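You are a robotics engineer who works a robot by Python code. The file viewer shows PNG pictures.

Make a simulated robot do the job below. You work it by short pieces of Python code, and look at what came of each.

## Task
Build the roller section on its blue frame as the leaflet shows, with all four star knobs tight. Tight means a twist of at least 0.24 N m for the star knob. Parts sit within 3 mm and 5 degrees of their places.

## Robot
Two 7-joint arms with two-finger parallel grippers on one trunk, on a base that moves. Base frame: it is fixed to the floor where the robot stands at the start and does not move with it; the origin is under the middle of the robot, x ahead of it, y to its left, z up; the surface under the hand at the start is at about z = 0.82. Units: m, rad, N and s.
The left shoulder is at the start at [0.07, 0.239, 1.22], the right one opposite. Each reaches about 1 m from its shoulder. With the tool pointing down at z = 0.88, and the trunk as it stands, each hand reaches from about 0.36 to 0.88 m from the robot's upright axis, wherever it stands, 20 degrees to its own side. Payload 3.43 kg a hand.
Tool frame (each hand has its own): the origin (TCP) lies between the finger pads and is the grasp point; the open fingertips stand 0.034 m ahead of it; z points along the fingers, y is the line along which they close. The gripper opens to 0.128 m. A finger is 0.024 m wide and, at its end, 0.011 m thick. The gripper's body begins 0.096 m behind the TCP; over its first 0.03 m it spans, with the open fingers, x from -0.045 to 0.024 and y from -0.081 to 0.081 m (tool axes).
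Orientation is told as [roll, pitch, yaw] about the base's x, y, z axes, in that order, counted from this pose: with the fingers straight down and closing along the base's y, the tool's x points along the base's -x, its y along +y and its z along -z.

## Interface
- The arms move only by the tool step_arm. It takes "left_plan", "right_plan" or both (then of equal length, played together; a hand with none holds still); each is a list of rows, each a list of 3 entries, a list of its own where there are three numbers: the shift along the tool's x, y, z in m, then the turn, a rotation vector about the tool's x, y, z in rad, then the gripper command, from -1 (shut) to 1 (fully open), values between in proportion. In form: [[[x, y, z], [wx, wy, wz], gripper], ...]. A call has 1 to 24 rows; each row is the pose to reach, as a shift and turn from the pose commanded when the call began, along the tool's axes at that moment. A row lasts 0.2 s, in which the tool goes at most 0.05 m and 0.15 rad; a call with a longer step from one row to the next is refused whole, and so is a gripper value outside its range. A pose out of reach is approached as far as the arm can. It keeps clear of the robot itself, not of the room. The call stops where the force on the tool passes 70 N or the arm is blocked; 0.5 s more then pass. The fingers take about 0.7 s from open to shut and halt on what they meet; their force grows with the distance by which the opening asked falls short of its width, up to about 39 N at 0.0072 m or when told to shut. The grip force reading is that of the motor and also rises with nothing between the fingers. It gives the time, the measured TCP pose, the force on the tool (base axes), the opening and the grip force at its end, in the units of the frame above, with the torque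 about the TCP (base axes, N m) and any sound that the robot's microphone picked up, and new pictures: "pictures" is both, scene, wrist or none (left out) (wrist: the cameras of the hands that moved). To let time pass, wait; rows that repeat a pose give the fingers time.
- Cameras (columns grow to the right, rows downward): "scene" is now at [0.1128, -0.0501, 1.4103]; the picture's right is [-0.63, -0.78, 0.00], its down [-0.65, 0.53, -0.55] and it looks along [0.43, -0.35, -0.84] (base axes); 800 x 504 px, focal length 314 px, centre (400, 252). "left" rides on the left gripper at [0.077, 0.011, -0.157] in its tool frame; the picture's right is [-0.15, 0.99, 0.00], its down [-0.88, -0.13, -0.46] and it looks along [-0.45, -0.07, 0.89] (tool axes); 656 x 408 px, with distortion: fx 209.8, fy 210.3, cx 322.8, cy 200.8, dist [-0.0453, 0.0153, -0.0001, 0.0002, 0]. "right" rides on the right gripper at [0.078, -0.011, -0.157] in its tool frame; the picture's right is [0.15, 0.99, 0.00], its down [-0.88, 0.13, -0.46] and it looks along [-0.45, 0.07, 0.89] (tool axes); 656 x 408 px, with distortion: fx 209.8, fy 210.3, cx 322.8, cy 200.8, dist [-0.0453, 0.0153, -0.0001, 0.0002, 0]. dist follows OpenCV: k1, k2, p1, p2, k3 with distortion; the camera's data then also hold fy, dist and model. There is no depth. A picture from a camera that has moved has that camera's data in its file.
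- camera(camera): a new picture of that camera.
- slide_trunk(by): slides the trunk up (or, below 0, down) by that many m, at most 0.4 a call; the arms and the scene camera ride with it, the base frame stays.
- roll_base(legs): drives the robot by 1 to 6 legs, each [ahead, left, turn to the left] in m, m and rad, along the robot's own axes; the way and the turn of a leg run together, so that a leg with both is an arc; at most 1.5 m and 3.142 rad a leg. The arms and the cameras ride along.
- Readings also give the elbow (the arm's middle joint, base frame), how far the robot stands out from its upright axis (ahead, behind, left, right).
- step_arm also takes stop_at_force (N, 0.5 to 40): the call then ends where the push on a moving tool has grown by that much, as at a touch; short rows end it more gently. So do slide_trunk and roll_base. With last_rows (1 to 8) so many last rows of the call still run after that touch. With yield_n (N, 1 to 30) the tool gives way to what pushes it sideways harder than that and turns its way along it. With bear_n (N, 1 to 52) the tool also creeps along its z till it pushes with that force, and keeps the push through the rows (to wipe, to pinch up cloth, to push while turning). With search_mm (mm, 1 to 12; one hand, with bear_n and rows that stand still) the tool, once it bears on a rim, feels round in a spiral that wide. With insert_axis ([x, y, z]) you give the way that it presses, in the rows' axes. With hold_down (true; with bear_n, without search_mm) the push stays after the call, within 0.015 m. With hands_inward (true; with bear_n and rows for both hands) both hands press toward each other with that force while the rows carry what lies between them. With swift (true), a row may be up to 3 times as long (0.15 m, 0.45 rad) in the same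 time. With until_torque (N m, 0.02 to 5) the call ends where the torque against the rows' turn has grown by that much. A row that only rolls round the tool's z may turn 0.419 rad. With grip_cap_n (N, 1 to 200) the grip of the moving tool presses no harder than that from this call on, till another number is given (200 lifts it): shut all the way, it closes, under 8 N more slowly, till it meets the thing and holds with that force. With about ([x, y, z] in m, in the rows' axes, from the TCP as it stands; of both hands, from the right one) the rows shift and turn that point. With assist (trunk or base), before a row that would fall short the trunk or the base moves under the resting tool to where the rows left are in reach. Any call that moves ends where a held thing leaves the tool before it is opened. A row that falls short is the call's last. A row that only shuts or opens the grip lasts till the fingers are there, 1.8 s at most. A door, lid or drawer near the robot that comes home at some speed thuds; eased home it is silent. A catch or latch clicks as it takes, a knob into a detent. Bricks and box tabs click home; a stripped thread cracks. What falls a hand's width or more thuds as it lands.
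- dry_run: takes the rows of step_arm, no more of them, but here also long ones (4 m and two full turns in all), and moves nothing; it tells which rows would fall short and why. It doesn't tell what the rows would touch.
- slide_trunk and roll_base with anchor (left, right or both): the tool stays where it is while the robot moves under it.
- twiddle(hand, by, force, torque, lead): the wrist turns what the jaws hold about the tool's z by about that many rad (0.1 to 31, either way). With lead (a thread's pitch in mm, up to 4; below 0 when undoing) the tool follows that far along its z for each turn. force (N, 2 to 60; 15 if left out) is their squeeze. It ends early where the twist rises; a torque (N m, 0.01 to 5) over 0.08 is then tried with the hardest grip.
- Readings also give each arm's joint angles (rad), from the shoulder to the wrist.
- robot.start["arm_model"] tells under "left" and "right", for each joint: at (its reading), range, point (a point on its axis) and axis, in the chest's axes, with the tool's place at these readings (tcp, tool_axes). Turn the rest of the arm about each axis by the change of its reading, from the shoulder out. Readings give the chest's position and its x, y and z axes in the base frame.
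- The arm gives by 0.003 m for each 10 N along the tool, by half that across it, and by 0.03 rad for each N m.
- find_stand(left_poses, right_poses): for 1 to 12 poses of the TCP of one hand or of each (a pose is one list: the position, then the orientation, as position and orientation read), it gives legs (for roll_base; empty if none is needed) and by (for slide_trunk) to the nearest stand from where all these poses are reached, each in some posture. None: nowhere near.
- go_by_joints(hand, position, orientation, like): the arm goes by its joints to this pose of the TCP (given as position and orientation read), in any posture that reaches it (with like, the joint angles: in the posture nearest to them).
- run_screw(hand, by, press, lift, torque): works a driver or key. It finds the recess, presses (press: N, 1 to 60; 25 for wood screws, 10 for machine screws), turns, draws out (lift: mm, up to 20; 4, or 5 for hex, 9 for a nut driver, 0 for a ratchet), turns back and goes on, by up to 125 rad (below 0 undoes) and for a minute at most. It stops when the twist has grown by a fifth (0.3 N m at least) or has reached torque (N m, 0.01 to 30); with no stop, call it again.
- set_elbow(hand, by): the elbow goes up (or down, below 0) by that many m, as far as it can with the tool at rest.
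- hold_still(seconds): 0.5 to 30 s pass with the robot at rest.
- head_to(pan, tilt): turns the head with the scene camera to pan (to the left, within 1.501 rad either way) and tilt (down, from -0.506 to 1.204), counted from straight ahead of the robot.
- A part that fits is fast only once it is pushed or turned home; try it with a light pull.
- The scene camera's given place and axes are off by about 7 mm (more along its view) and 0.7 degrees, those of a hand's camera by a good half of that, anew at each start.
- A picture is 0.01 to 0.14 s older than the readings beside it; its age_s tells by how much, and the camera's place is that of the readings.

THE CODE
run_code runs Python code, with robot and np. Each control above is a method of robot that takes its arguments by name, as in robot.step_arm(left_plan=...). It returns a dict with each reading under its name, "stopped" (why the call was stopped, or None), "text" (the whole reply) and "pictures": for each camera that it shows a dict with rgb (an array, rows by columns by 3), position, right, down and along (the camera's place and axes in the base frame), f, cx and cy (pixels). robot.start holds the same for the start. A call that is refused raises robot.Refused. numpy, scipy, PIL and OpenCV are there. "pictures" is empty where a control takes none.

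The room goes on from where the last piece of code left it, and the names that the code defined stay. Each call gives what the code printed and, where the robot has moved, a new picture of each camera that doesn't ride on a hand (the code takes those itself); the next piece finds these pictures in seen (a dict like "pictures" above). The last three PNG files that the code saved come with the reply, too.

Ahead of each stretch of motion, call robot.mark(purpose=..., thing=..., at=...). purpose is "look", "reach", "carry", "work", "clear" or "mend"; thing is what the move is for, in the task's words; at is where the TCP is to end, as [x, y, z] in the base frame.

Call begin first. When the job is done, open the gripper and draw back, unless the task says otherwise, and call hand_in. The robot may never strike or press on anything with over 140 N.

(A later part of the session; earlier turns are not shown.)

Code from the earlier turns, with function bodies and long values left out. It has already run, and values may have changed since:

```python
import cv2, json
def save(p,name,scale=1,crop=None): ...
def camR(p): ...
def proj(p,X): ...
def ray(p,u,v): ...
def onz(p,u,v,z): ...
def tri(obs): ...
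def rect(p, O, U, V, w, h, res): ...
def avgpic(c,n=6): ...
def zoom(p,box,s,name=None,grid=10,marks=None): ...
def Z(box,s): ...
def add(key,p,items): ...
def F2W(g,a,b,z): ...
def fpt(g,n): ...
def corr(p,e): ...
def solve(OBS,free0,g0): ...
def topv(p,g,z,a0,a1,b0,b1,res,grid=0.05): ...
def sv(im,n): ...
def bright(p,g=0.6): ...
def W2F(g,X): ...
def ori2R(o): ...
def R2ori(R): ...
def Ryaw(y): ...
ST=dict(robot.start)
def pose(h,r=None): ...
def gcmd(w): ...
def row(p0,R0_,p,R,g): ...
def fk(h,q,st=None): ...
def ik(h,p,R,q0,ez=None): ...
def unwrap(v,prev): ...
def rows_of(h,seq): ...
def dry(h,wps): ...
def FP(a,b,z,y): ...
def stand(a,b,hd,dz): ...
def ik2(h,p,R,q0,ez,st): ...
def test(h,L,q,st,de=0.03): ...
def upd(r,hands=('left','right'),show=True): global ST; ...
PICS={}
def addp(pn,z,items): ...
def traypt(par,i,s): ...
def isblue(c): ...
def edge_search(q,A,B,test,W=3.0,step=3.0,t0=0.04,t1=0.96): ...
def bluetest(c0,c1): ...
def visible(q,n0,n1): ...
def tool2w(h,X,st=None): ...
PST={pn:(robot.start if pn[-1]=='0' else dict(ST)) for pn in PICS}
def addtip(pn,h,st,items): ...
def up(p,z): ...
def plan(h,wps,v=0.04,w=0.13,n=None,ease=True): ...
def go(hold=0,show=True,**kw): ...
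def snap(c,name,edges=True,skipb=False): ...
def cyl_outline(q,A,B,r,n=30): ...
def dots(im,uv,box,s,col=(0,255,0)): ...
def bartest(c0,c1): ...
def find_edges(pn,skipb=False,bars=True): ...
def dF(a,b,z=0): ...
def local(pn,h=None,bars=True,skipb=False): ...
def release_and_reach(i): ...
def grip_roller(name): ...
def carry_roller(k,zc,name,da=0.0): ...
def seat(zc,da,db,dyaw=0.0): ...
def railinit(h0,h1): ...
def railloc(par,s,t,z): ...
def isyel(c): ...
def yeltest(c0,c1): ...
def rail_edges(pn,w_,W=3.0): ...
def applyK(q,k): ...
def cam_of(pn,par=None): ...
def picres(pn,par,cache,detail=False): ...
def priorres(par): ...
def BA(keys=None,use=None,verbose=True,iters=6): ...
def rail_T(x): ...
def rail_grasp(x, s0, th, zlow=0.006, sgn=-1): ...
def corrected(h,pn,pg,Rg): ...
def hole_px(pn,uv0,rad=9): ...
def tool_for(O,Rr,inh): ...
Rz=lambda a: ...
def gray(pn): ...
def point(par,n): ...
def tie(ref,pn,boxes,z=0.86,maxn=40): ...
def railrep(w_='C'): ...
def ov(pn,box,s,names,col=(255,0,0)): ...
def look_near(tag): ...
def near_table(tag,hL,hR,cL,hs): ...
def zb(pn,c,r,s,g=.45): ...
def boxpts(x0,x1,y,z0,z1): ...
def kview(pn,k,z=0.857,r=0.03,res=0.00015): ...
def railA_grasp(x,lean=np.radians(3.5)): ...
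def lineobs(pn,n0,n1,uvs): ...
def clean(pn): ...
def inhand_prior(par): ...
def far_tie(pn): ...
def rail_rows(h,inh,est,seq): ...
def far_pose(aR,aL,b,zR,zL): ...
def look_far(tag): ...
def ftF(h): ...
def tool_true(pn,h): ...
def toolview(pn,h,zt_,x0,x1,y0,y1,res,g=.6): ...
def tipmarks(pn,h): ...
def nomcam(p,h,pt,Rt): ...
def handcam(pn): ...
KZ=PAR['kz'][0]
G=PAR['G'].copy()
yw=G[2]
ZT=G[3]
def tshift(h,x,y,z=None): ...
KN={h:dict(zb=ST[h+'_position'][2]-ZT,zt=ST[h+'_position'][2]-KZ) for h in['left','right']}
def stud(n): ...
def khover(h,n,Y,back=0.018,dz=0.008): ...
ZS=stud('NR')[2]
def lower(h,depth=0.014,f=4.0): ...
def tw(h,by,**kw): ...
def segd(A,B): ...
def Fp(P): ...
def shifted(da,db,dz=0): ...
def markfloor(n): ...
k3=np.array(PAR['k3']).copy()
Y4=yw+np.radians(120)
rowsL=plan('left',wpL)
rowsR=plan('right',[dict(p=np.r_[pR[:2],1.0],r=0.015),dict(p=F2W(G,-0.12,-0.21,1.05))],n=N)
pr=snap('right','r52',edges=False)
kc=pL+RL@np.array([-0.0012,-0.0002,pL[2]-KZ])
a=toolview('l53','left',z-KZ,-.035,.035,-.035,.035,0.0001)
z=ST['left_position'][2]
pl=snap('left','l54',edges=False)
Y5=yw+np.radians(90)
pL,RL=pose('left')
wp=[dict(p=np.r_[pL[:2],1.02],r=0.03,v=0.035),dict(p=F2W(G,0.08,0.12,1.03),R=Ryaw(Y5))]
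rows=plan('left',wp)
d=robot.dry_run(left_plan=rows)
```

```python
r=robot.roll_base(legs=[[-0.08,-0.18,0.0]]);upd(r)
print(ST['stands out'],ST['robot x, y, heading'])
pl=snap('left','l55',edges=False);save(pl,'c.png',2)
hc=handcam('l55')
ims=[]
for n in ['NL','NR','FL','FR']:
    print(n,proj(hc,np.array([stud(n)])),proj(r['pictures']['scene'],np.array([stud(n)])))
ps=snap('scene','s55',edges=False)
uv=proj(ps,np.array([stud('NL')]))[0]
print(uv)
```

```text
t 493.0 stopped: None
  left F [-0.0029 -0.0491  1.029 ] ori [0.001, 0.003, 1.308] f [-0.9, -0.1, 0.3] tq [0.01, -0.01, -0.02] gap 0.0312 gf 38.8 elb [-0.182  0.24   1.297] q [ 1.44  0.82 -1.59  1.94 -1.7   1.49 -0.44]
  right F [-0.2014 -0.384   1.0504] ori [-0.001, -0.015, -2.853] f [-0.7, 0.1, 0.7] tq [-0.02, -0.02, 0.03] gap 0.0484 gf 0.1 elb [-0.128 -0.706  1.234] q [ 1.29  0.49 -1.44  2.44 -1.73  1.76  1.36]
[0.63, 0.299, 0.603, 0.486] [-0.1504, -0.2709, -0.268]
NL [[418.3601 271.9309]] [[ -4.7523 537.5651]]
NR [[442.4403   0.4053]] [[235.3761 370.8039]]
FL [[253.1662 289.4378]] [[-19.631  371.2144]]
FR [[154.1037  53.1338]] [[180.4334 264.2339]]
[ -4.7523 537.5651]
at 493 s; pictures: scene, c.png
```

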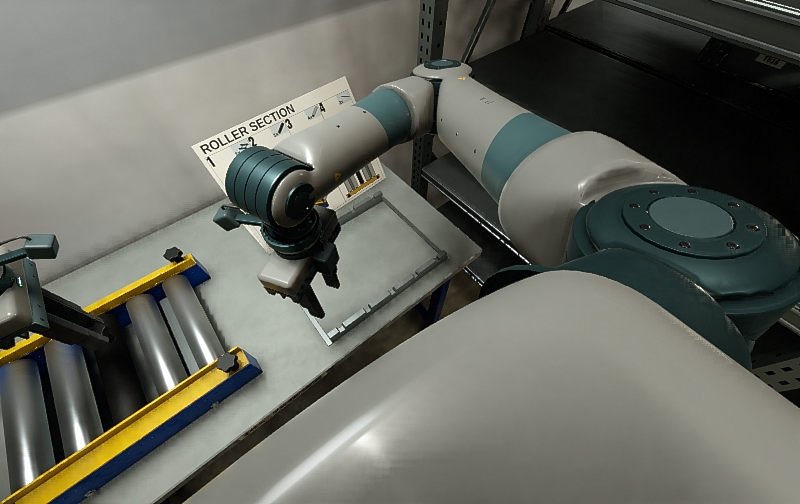

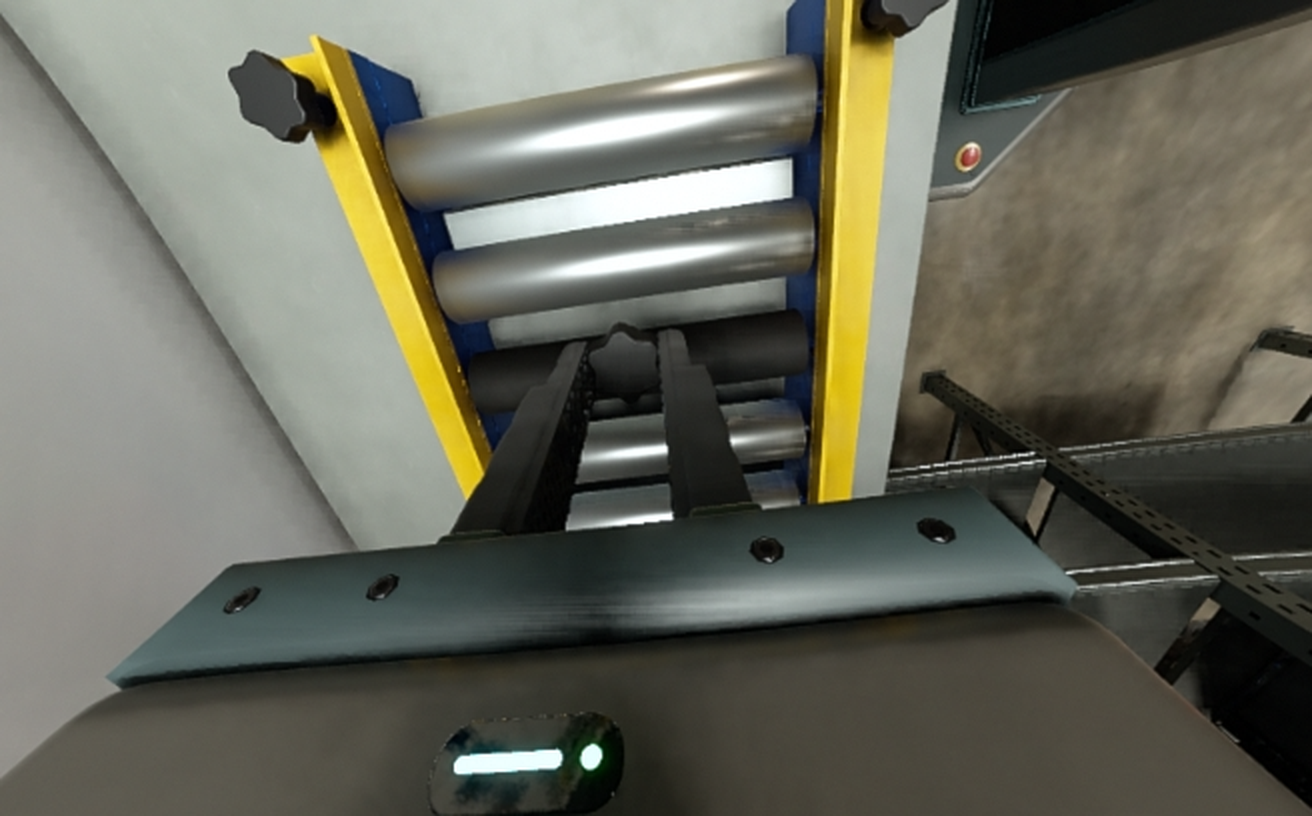

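```python
a=topv(bright(hc,0.7),G,0.934,-0.22,0.22,-0.26,0.1,0.0005,0.02)
for (aa,bb) in [(0.152,-0.185),(-0.152,-0.185)]:
    cv2.circle(a,(int((0.1-bb)/0.0005),int((0.22-aa)/0.0005)),int(0.0172/0.0005),(0,255,0),1)
b=topv(bright(hc,0.7),G,0.897,-0.22,0.22,-0.26,0.1,0.0005,0.02)
sv(np.hstack([a,b]),'d.png')
ph=khover('left','NL',Y5,dz=0.010);print(W2F(G,ph))
pL,RL=pose('left')
wp=[dict(p=ph+[0,0,0.03],R=Ryaw(Y5),r=0.025),dict(p=ph,v=0.02)]
rows=plan('left',wp);print(len(rows))
for rw in rows[-6:]: print(W2F(G,pL+RL@np.array(rw[0])).round(3))
print(robot.dry_run(left_plan=rows)['text'])
for ez in (1.15,1.2,1.25,1.3):
    q_,e=ik2('left',ph,Ryaw(Y5),np.array([0.9,1.2,-1.2,2.1,-1.9,1.6,-0.7]),ez,ST);print(ez,q_.round(2),round(e,3),Fp(fk('left',q_)[2])[3])
```

```text
[-0.1521  0.2031  0.9789]
11
[-0.099  0.114  1.016]
[-0.118  0.145  1.014]
[-0.136  0.176  1.011]
[-0.151  0.201  1.003]
[-0.152  0.203  0.987]
[-0.152  0.203  0.979]
every row is in reach
1.15 [ 0.03  1.13 -0.02  2.11 -1.96  1.8  -1.06] 0.0 [-0.455  0.34   1.15 ]
1.2 [ 0.07  1.26 -0.17  2.11 -1.89  1.65 -1.  ] 0.0 [-0.451  0.36   1.2  ]
1.25 [ 0.22  1.38 -0.43  2.11 -1.84  1.49 -0.95] 0.0 [-0.443  0.372  1.25 ]
1.3 [ 0.92  1.48 -1.24  2.11 -1.79  1.34 -0.91] 0.0 [-0.429  0.377  1.3  ]
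at 493 s; pictures: scene, d.png
```

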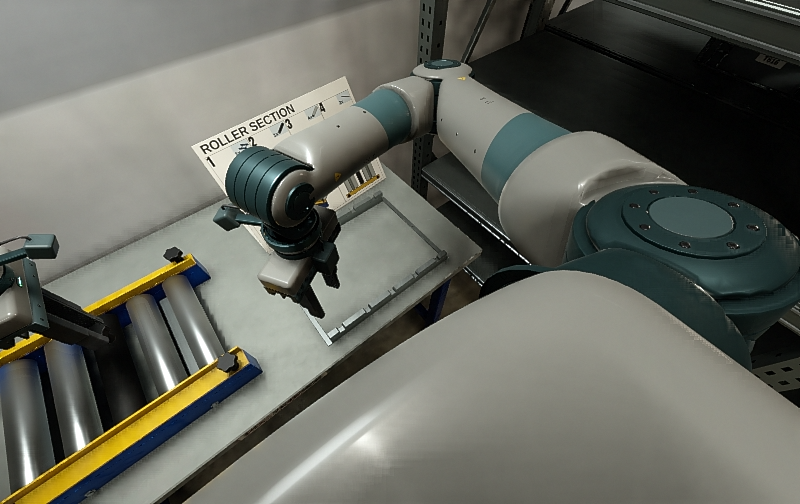

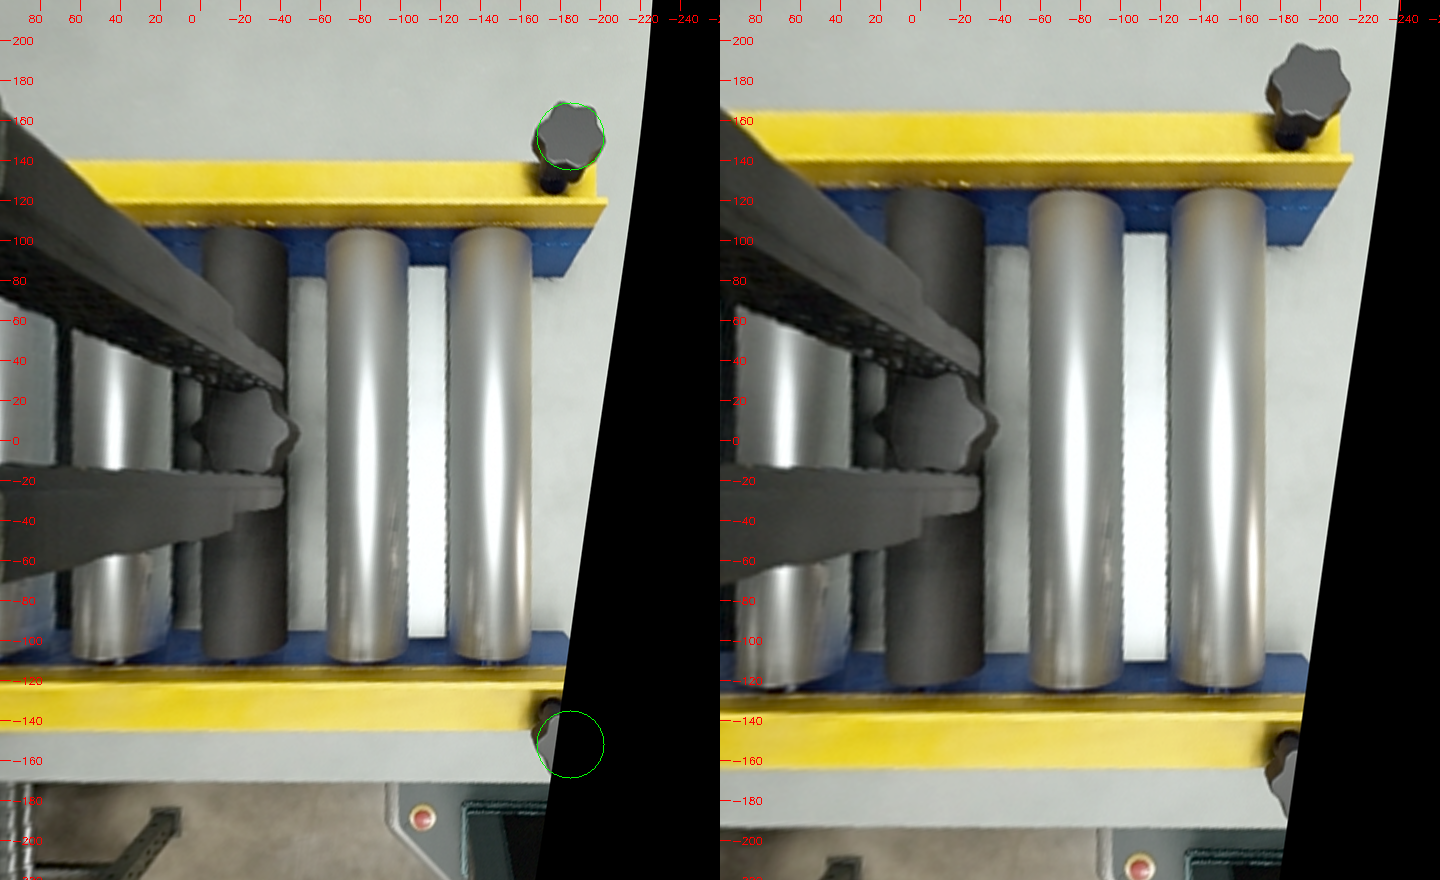

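```python
go(left=rows,hold=1)
print(ST['stands out'])
pl=snap('left','l56',edges=False);save(pl,'c.png',2)
z=ST['left_position'][2]
a=toolview('l56','left',z-ZS,-.035,.045,-.04,.04,0.0001)
b=toolview('l56','left',KN['left']['zt'],-.035,.045,-.04,.04,0.0001)
sv(np.hstack([a,b]),'d.png')
```

```text
t 496.5 stopped: None
  left F [-0.1542  0.2039  0.9781] ori [0.0, -0.006, 1.309] f [0.3, 0.2, 0.4] tq [-0.03, -0.01, 0.04] gap 0.0312 gf 38.8 elb [-0.432  0.373  1.317] q [ 1.26  1.49 -1.61  2.12 -1.78  1.3  -0.9 ]
  extra {"left joints allow a turn about the tool's z of": [2.094, -3.84]}
[0.527, 0.299, 0.739, 0.486]
at 496 s; pictures: scene, c.png, d.png
```

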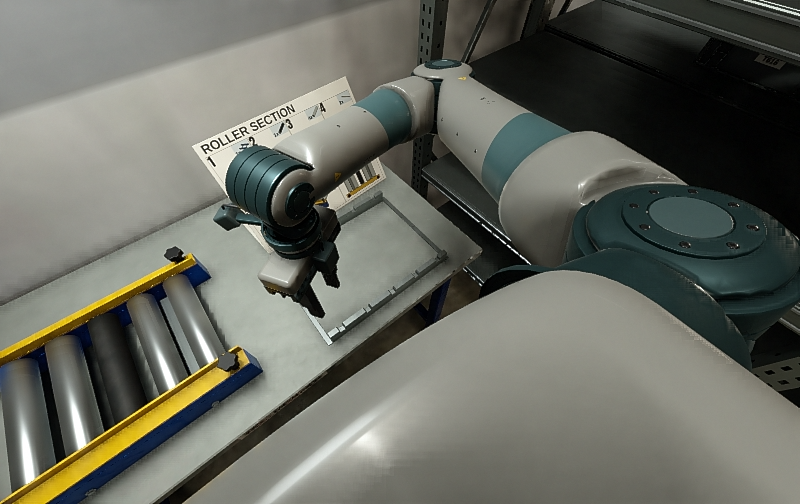

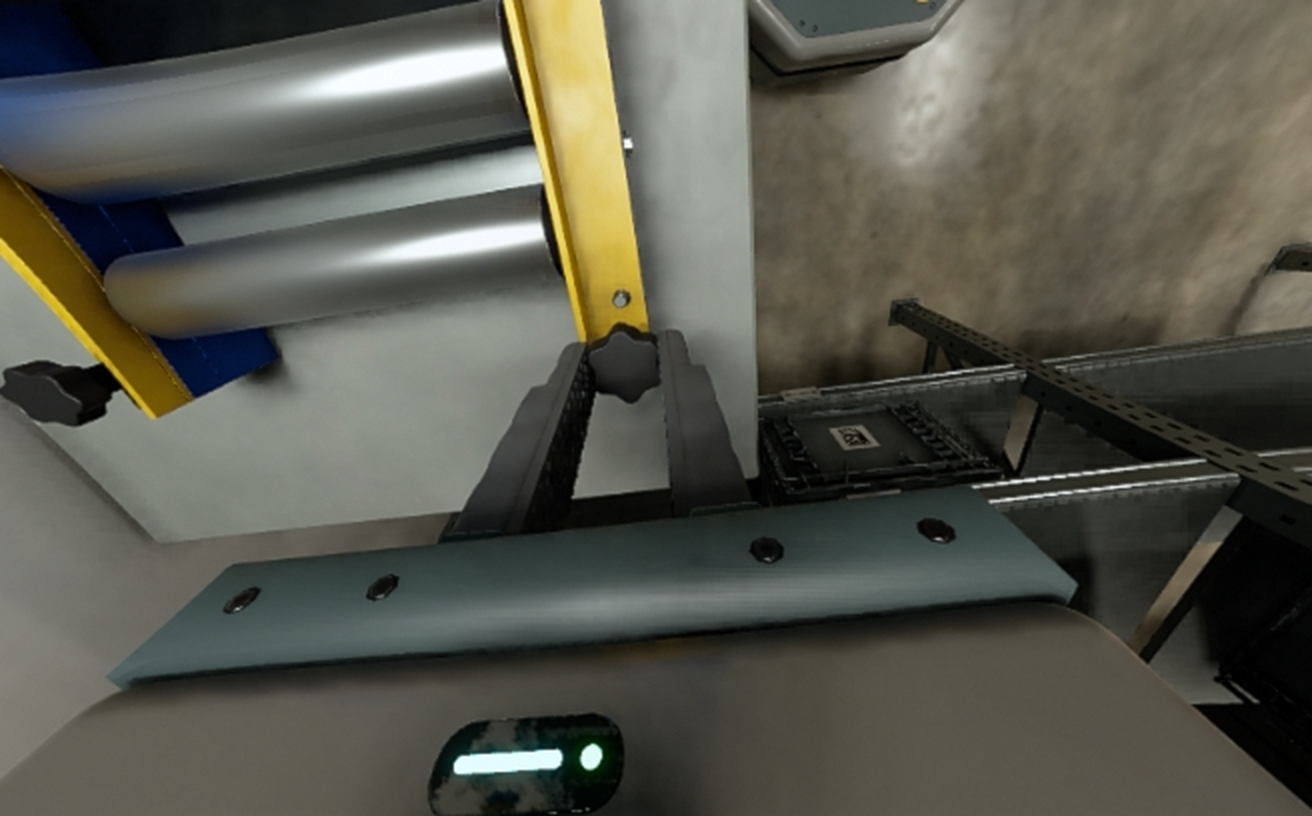

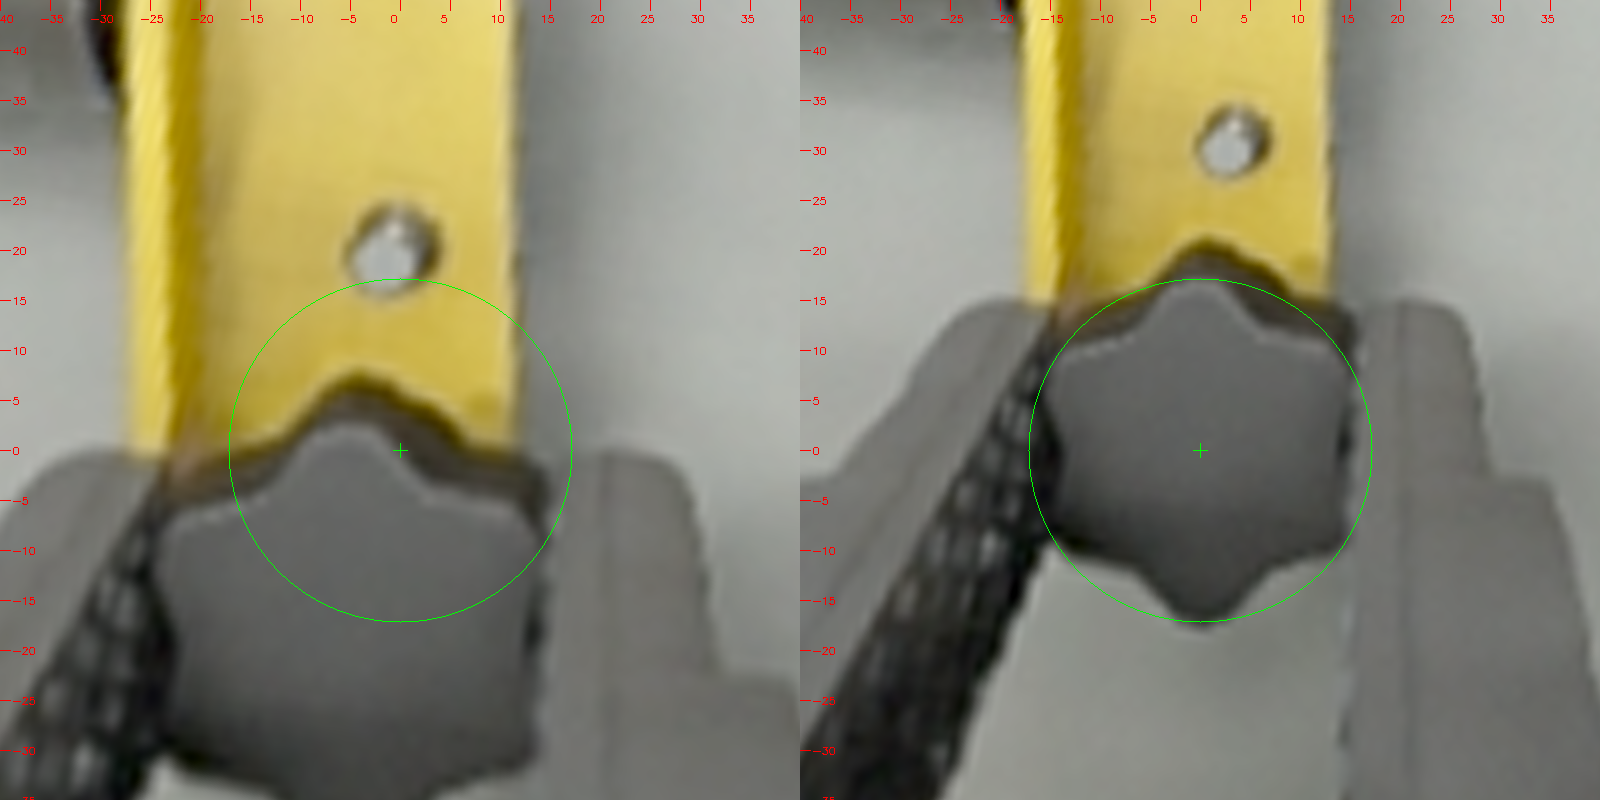

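```python
q=tshift('left',0.0187,-0.0015,ZS+KN['left']['zb']+0.005)
go(left=plan('left',[dict(p=q,v=0.008)]),hold=1)
print('aim',W2F(G,q))
err=W2F(G,ST['left_position'])[:2]-W2F(G,q)[:2]
if np.linalg.norm(err)<0.002: lower('left')
else: print('off',err)
```

```text
t 497.6 stopped: None
  left F [-0.1522  0.1843  0.9742] ori [-0.007, 0.001, 1.309] f [0.3, 0.3, 0.4] tq [0.07, 0.01, -0.03] gap 0.0312 gf 39.3 elb [-0.417  0.372  1.312] q [ 1.25  1.46 -1.6   2.14 -1.8   1.29 -0.84]
  extra {"left joints allow a turn about the tool's z of": [2.094, -3.84]}
aim [-0.1527  0.1852  0.9739]
t 499.2 stopped: stopped in row 5 (left hand): the force on the tool changed by as much as was asked; the commanded pose now lies on the row's line, as far along as the tool got
  left F [-0.1511  0.1831  0.9698] ori [-0.005, 0.003, 1.309] f [-0.2, -0.5, 0.1] tq [0.01, 0.01, 0.01] gap 0.0312 gf 38.8 elb [-0.415  0.371  1.31 ] q [ 1.24  1.46 -1.61  2.14 -1.81  1.28 -0.84]
  extra {"left joints allow a turn about the tool's z of": [2.094, -3.84], 'stopped in row 5 (left hand)': "the force on the tool changed by as much as was asked; the commanded pose now lies on the row's line, as far along as the tool got"}
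boss below stud top by -0.0008856518393892676
force a,b,z [-0.0645 -0.5346  0.1   ] torque [0.0071 0.0122 0.01  ]
at 499 s; pictures: scene
```

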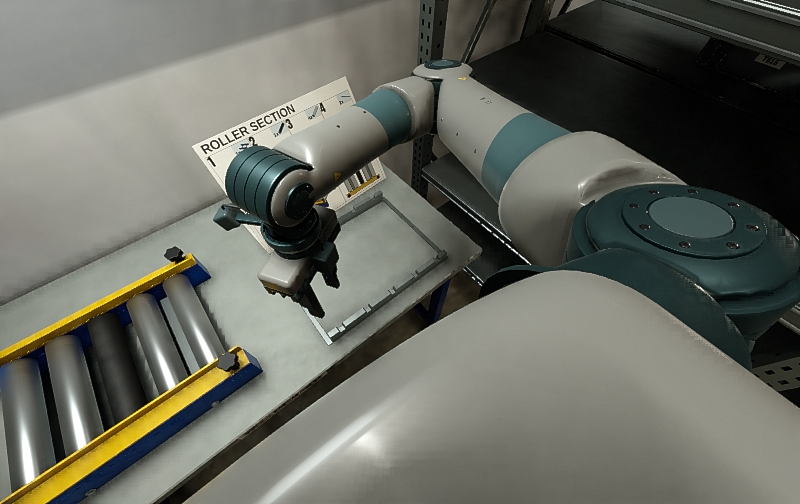

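```python
p56,R56=pose('left',PST['l56'])
sw=p56+R56@np.array([0.0187,-0.0015,p56[2]-ZS])
pL,RL=pose('left');boss=pL+RL@np.array([0,0,KN['left']['zb']])
d=sw-boss;print('stud',W2F(G,sw),'boss',W2F(G,boss),'d',d)
go(left=plan('left',[dict(p=pL+np.r_[d[:2],0.0005],v=0.002)],n=2),hold=1)
pL,RL=pose('left');boss=pL+RL@np.array([0,0,KN['left']['zb']]);print('boss now',W2F(G,boss))
if np.linalg.norm((sw-boss)[:2])<0.0012: lower('left',depth=0.010)
```

```text
stud [-0.1527  0.1856  0.9075] boss [-0.1508  0.1829  0.9085] d [-0.0011  0.0031 -0.001 ]
t 499.8 stopped: None
  left F [-0.1534  0.1854  0.9702] ori [-0.007, 0.003, 1.307] f [0.1, -0.6, 0.4] tq [0.01, 0.01, -0.01] gap 0.0312 gf 38.7 elb [-0.421  0.369  1.31 ] q [ 1.24  1.46 -1.6   2.14 -1.81  1.28 -0.85]
  extra {"left joints allow a turn about the tool's z of": [2.094, -3.84]}
boss now [-0.153   0.1852  0.9089]
t 501.4 stopped: stopped in row 5 (left hand): the force on the tool changed by as much as was asked; the commanded pose now lies on the row's line, as far along as the tool got
  left F [-0.1531  0.1854  0.9632] ori [-0.009, 0.002, 1.308] f [2.3, -0.2, 0.2] tq [-0.05, -0.05, -0.05] gap 0.0312 gf 39.1 elb [-0.419  0.372  1.31 ] q [ 1.23  1.46 -1.61  2.14 -1.82  1.26 -0.85]
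  extra {"left joints allow a turn about the tool's z of": [2.094, -3.84], 'stopped in row 5 (left hand)': "the force on the tool changed by as much as was asked; the commanded pose now lies on the row's line, as far along as the tool got"}
boss below stud top by 0.005714348160610783
force a,b,z [2.2739 0.3991 0.2   ] torque [-0.0354 -0.0612 -0.05  ]
at 501 s; pictures: scene
```

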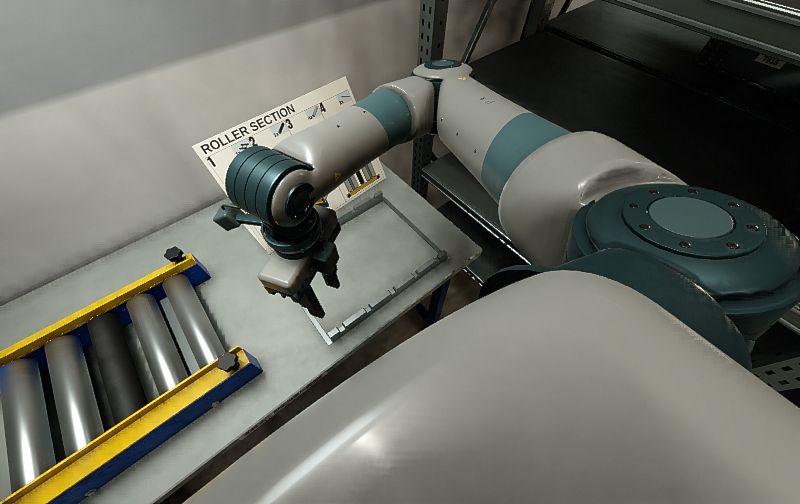

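```python
robot.mark(purpose='work',thing='star knob',at=[float(x) for x in pose('left')[0]-[0,0,0.005]])
r=tw('left',31.0,force=15,torque=0.36,lead=1.25)
print(ST['stands out'])
pl=snap('left','l57',edges=False);save(pl,'c.png',2)
print('boss z',ST['left_position'][2]-KN['left']['zb'])
```

```text
t 562.6 stopped: None
  left F [-0.1525  0.1858  0.9592] ori [-0.004, -0.005, -0.429] f [-0.6, -0.5, 0.3] tq [-0.01, -0.01, 0.01] gap 0.0484 gf 0.1 elb [-0.431  0.369  1.269] q [ 0.55  1.42 -0.86  2.13 -1.86  1.37 -2.62]
  extra {'left_mean force': [0.11, -0.43, 0.07], 'right_mean force': [0.22, -0.03, -0.1], 'fingers rolled': 17.453, 'strokes': 7}
dz -0.0039999999999998925
[0.527, 0.299, 0.739, 0.486]
boss z 0.8979342371651211
at 563 s; pictures: scene, c.png
```

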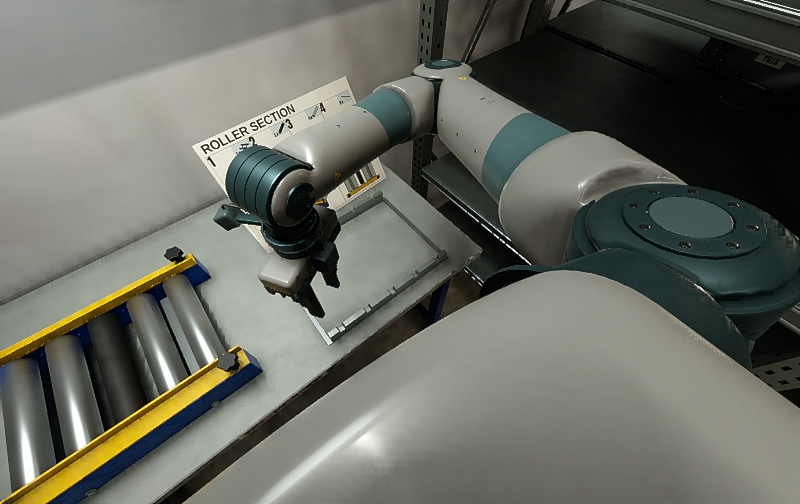

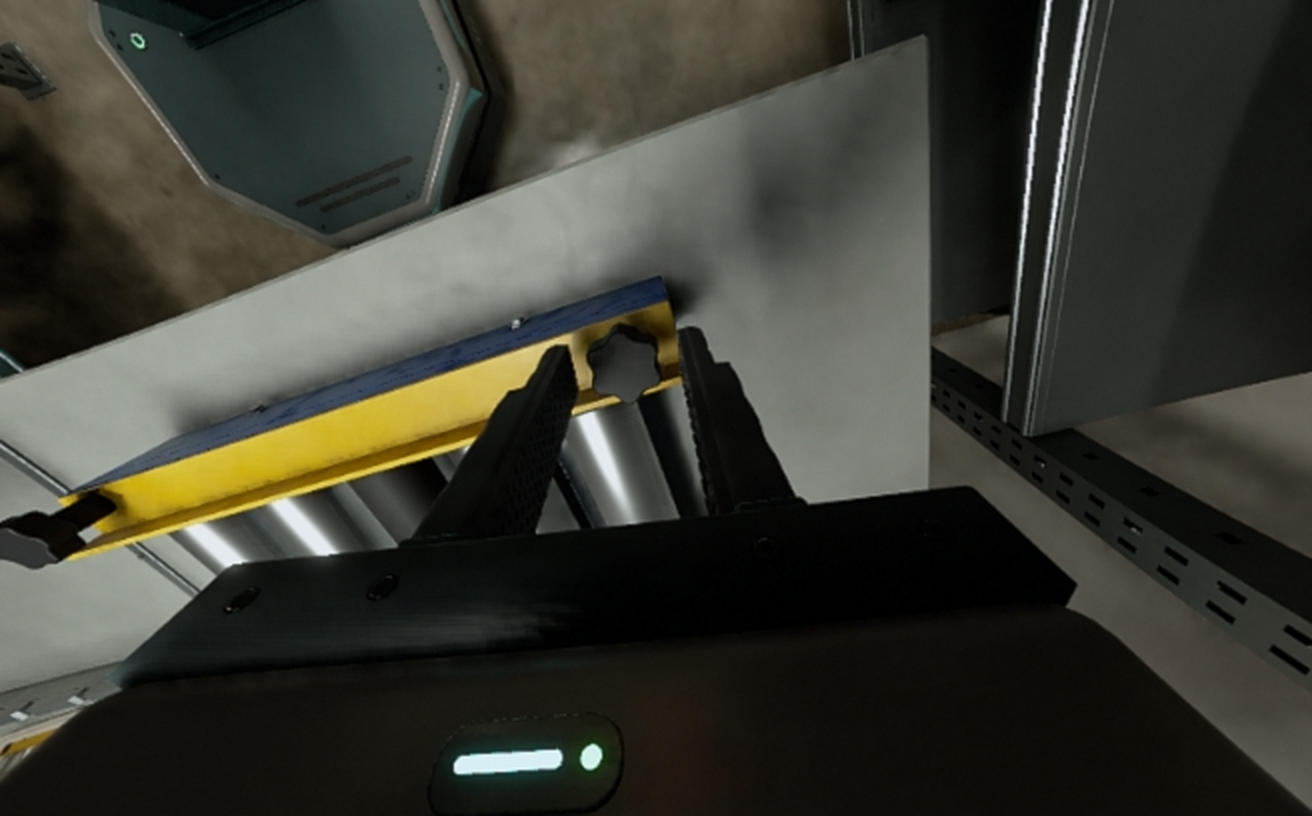

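```python
r=tw('left',31.0,force=15,torque=0.36,lead=1.25)
print(ST['stands out'])
pl=snap('left','l58',edges=False);save(pl,'c.png',2)
print('boss z',ST['left_position'][2]-KN['left']['zb'])
```

```text
t 614.4 stopped: the twist at the wrist rose to the torque asked for
  left F [-0.1509  0.1846  0.9566] ori [0.003, 0.008, 2.303] f [-0.7, -0.5, -0.2] tq [0.01, -0.03, -0.02] gap 0.0481 gf 0.2 elb [-0.438  0.368  1.25 ] q [ 0.34  1.38 -0.62  2.12 -1.87  1.42  0.09]
  extra {'left_mean force': [-0.41, -0.1, -0.01], 'right_mean force': [-0.1, 0.11, -0.1], 'fingers rolled': 8.098, 'strokes': 5}
dz -0.0026000000000000467
[0.527, 0.299, 0.738, 0.486]
boss z 0.8953342371651211
at 614 s; pictures: scene, c.png
```

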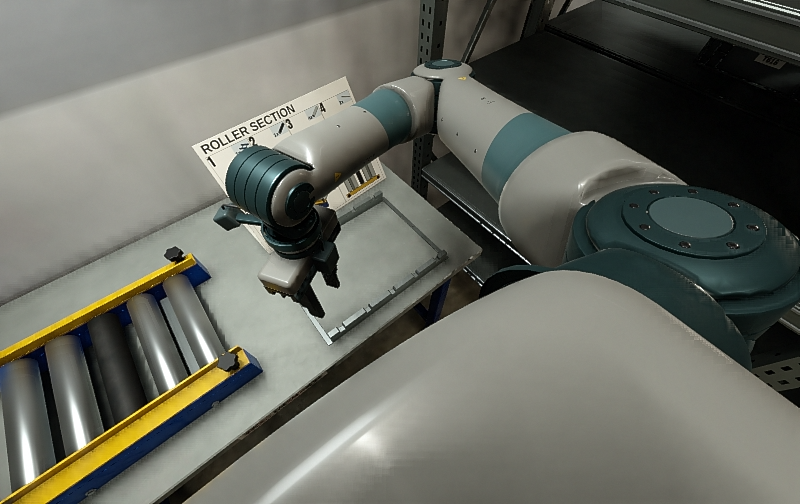

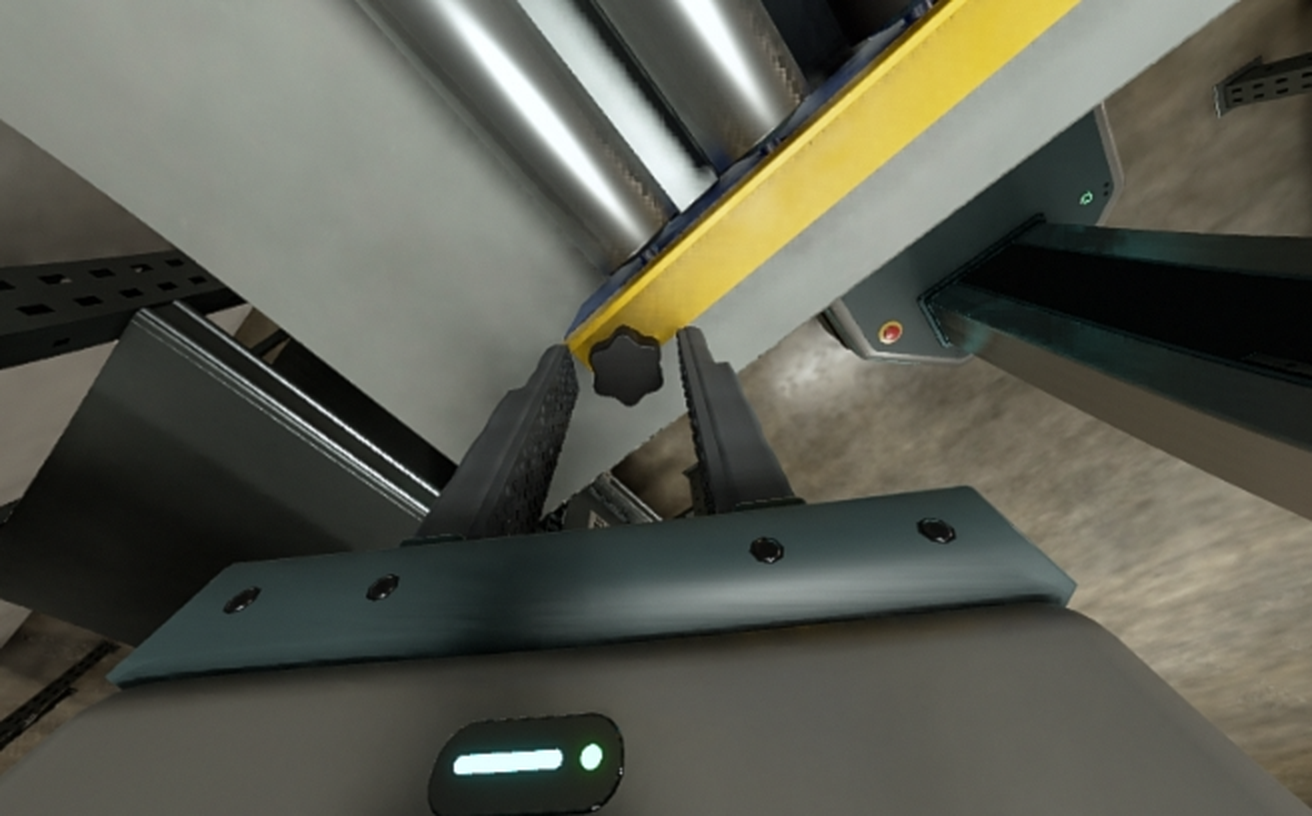

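```python
pL,RL=pose('left')
tgt=F2W(G,-0.13,0.16,1.11)
robot.mark(purpose='clear',thing='star knob',at=[float(x) for x in tgt])
rows=plan('left',[dict(p=np.r_[pL[:2],1.02],r=0.025,v=0.03),dict(p=tgt,g=gcmd(0.08))])
d=robot.dry_run(left_plan=rows);print(d['text'])
if 'every row' in d['text']: go(left=rows)
print(ST['stands out'])
pl=snap('left','l59',edges=False);save(pl,'c.png',2)
```

```text
every row is in reach
t 616.2 stopped: None
  left F [-0.1307  0.1605  1.1127] ori [0.0, 0.012, 2.305] f [-0.2, 0.3, 0.4] tq [0.01, 0.0, 0.01] gap 0.0802 gf 0.1 elb [-0.394  0.361  1.26 ] q [ 0.7   1.32 -0.51  2.19 -1.62  1.83  0.18]
  extra {"left joints allow a turn about the tool's z of": [3.142, -2.793]}
[0.528, 0.299, 0.735, 0.486]
at 616 s; pictures: scene, c.png
```

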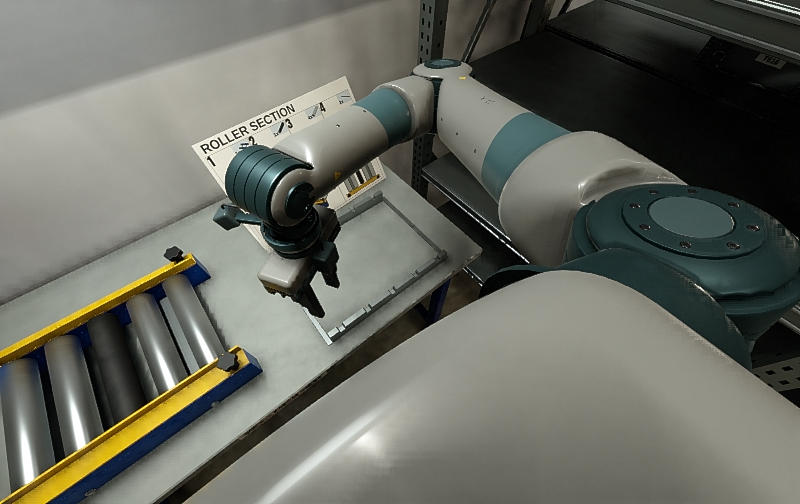

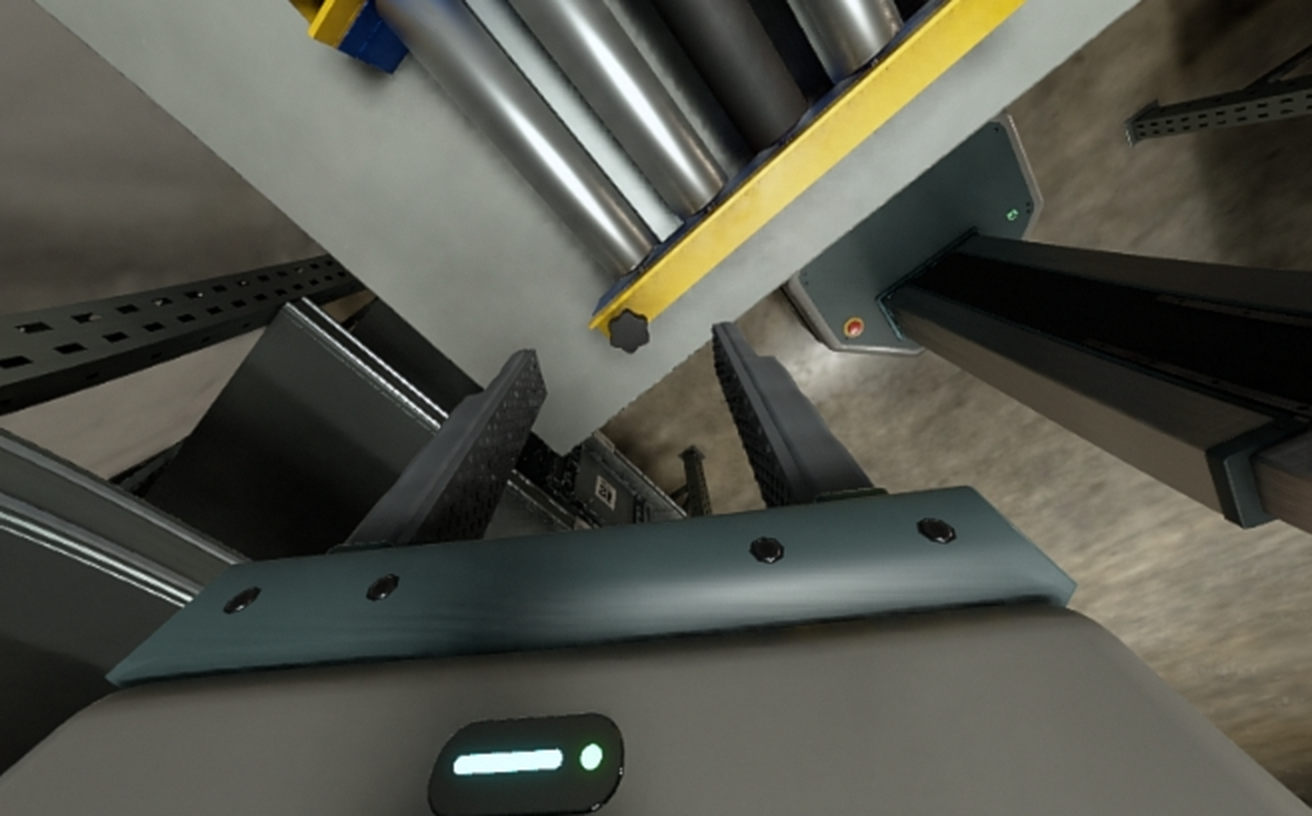

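```python
ims=[]
for pn,(aa,bb) in [('l56',(0.152,0.185)),('l55',(0.152,-0.185)),('l59',(-0.152,0.185)),('l57',(-0.152,-0.185))]:
    im=topv(bright(handcam(pn),0.6),G,0.934,aa-0.05,aa+0.05,bb-0.05,bb+0.05,0.00025,0.02)
    cv2.circle(im,(200,200),int(0.0172/0.00025),(0,255,0),1);ims.append(im[:398,:398])
sv(np.hstack(ims),'d.png')
save(PICS['right21'][1],'a.png',2)
save(PICS['scene2'][1],'b.png',3,crop=(270,55,470,255))
```

```text
at 616 s; pictures: d.png, a.png, b.png
```

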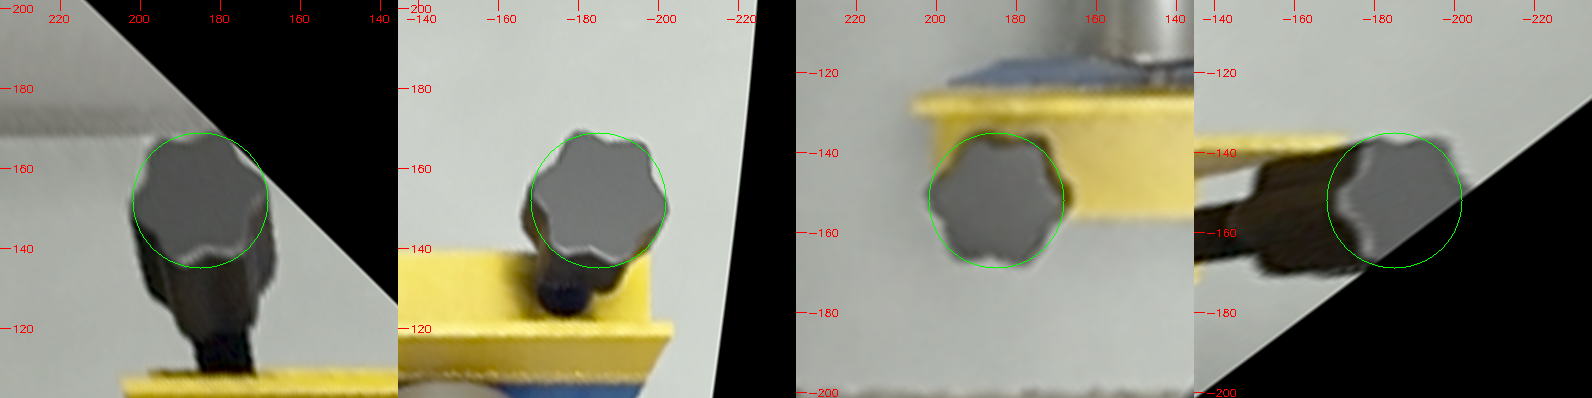

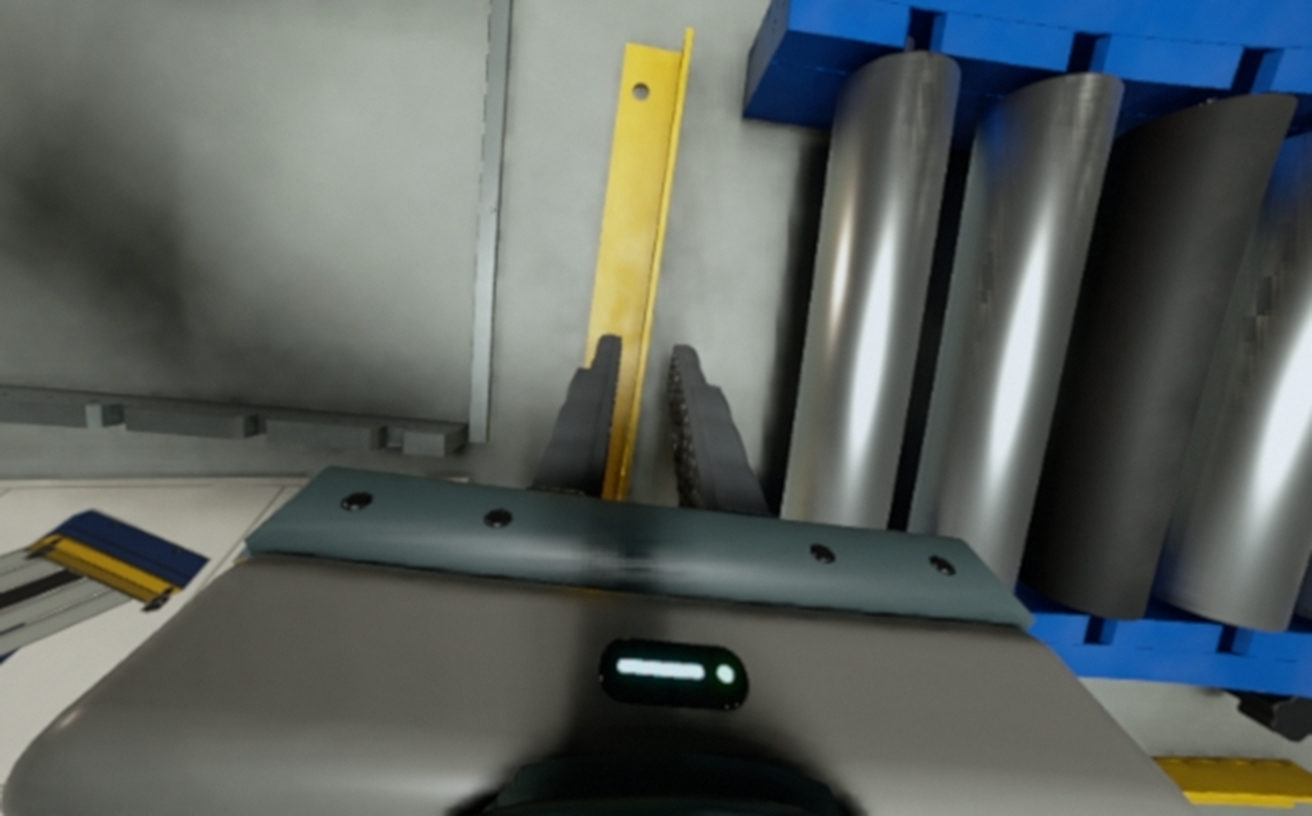

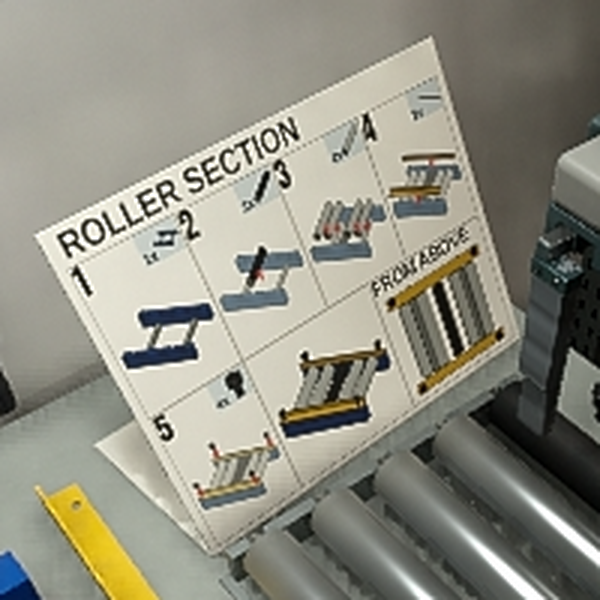

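Request:
hand_in()

```text
Handed in.
```

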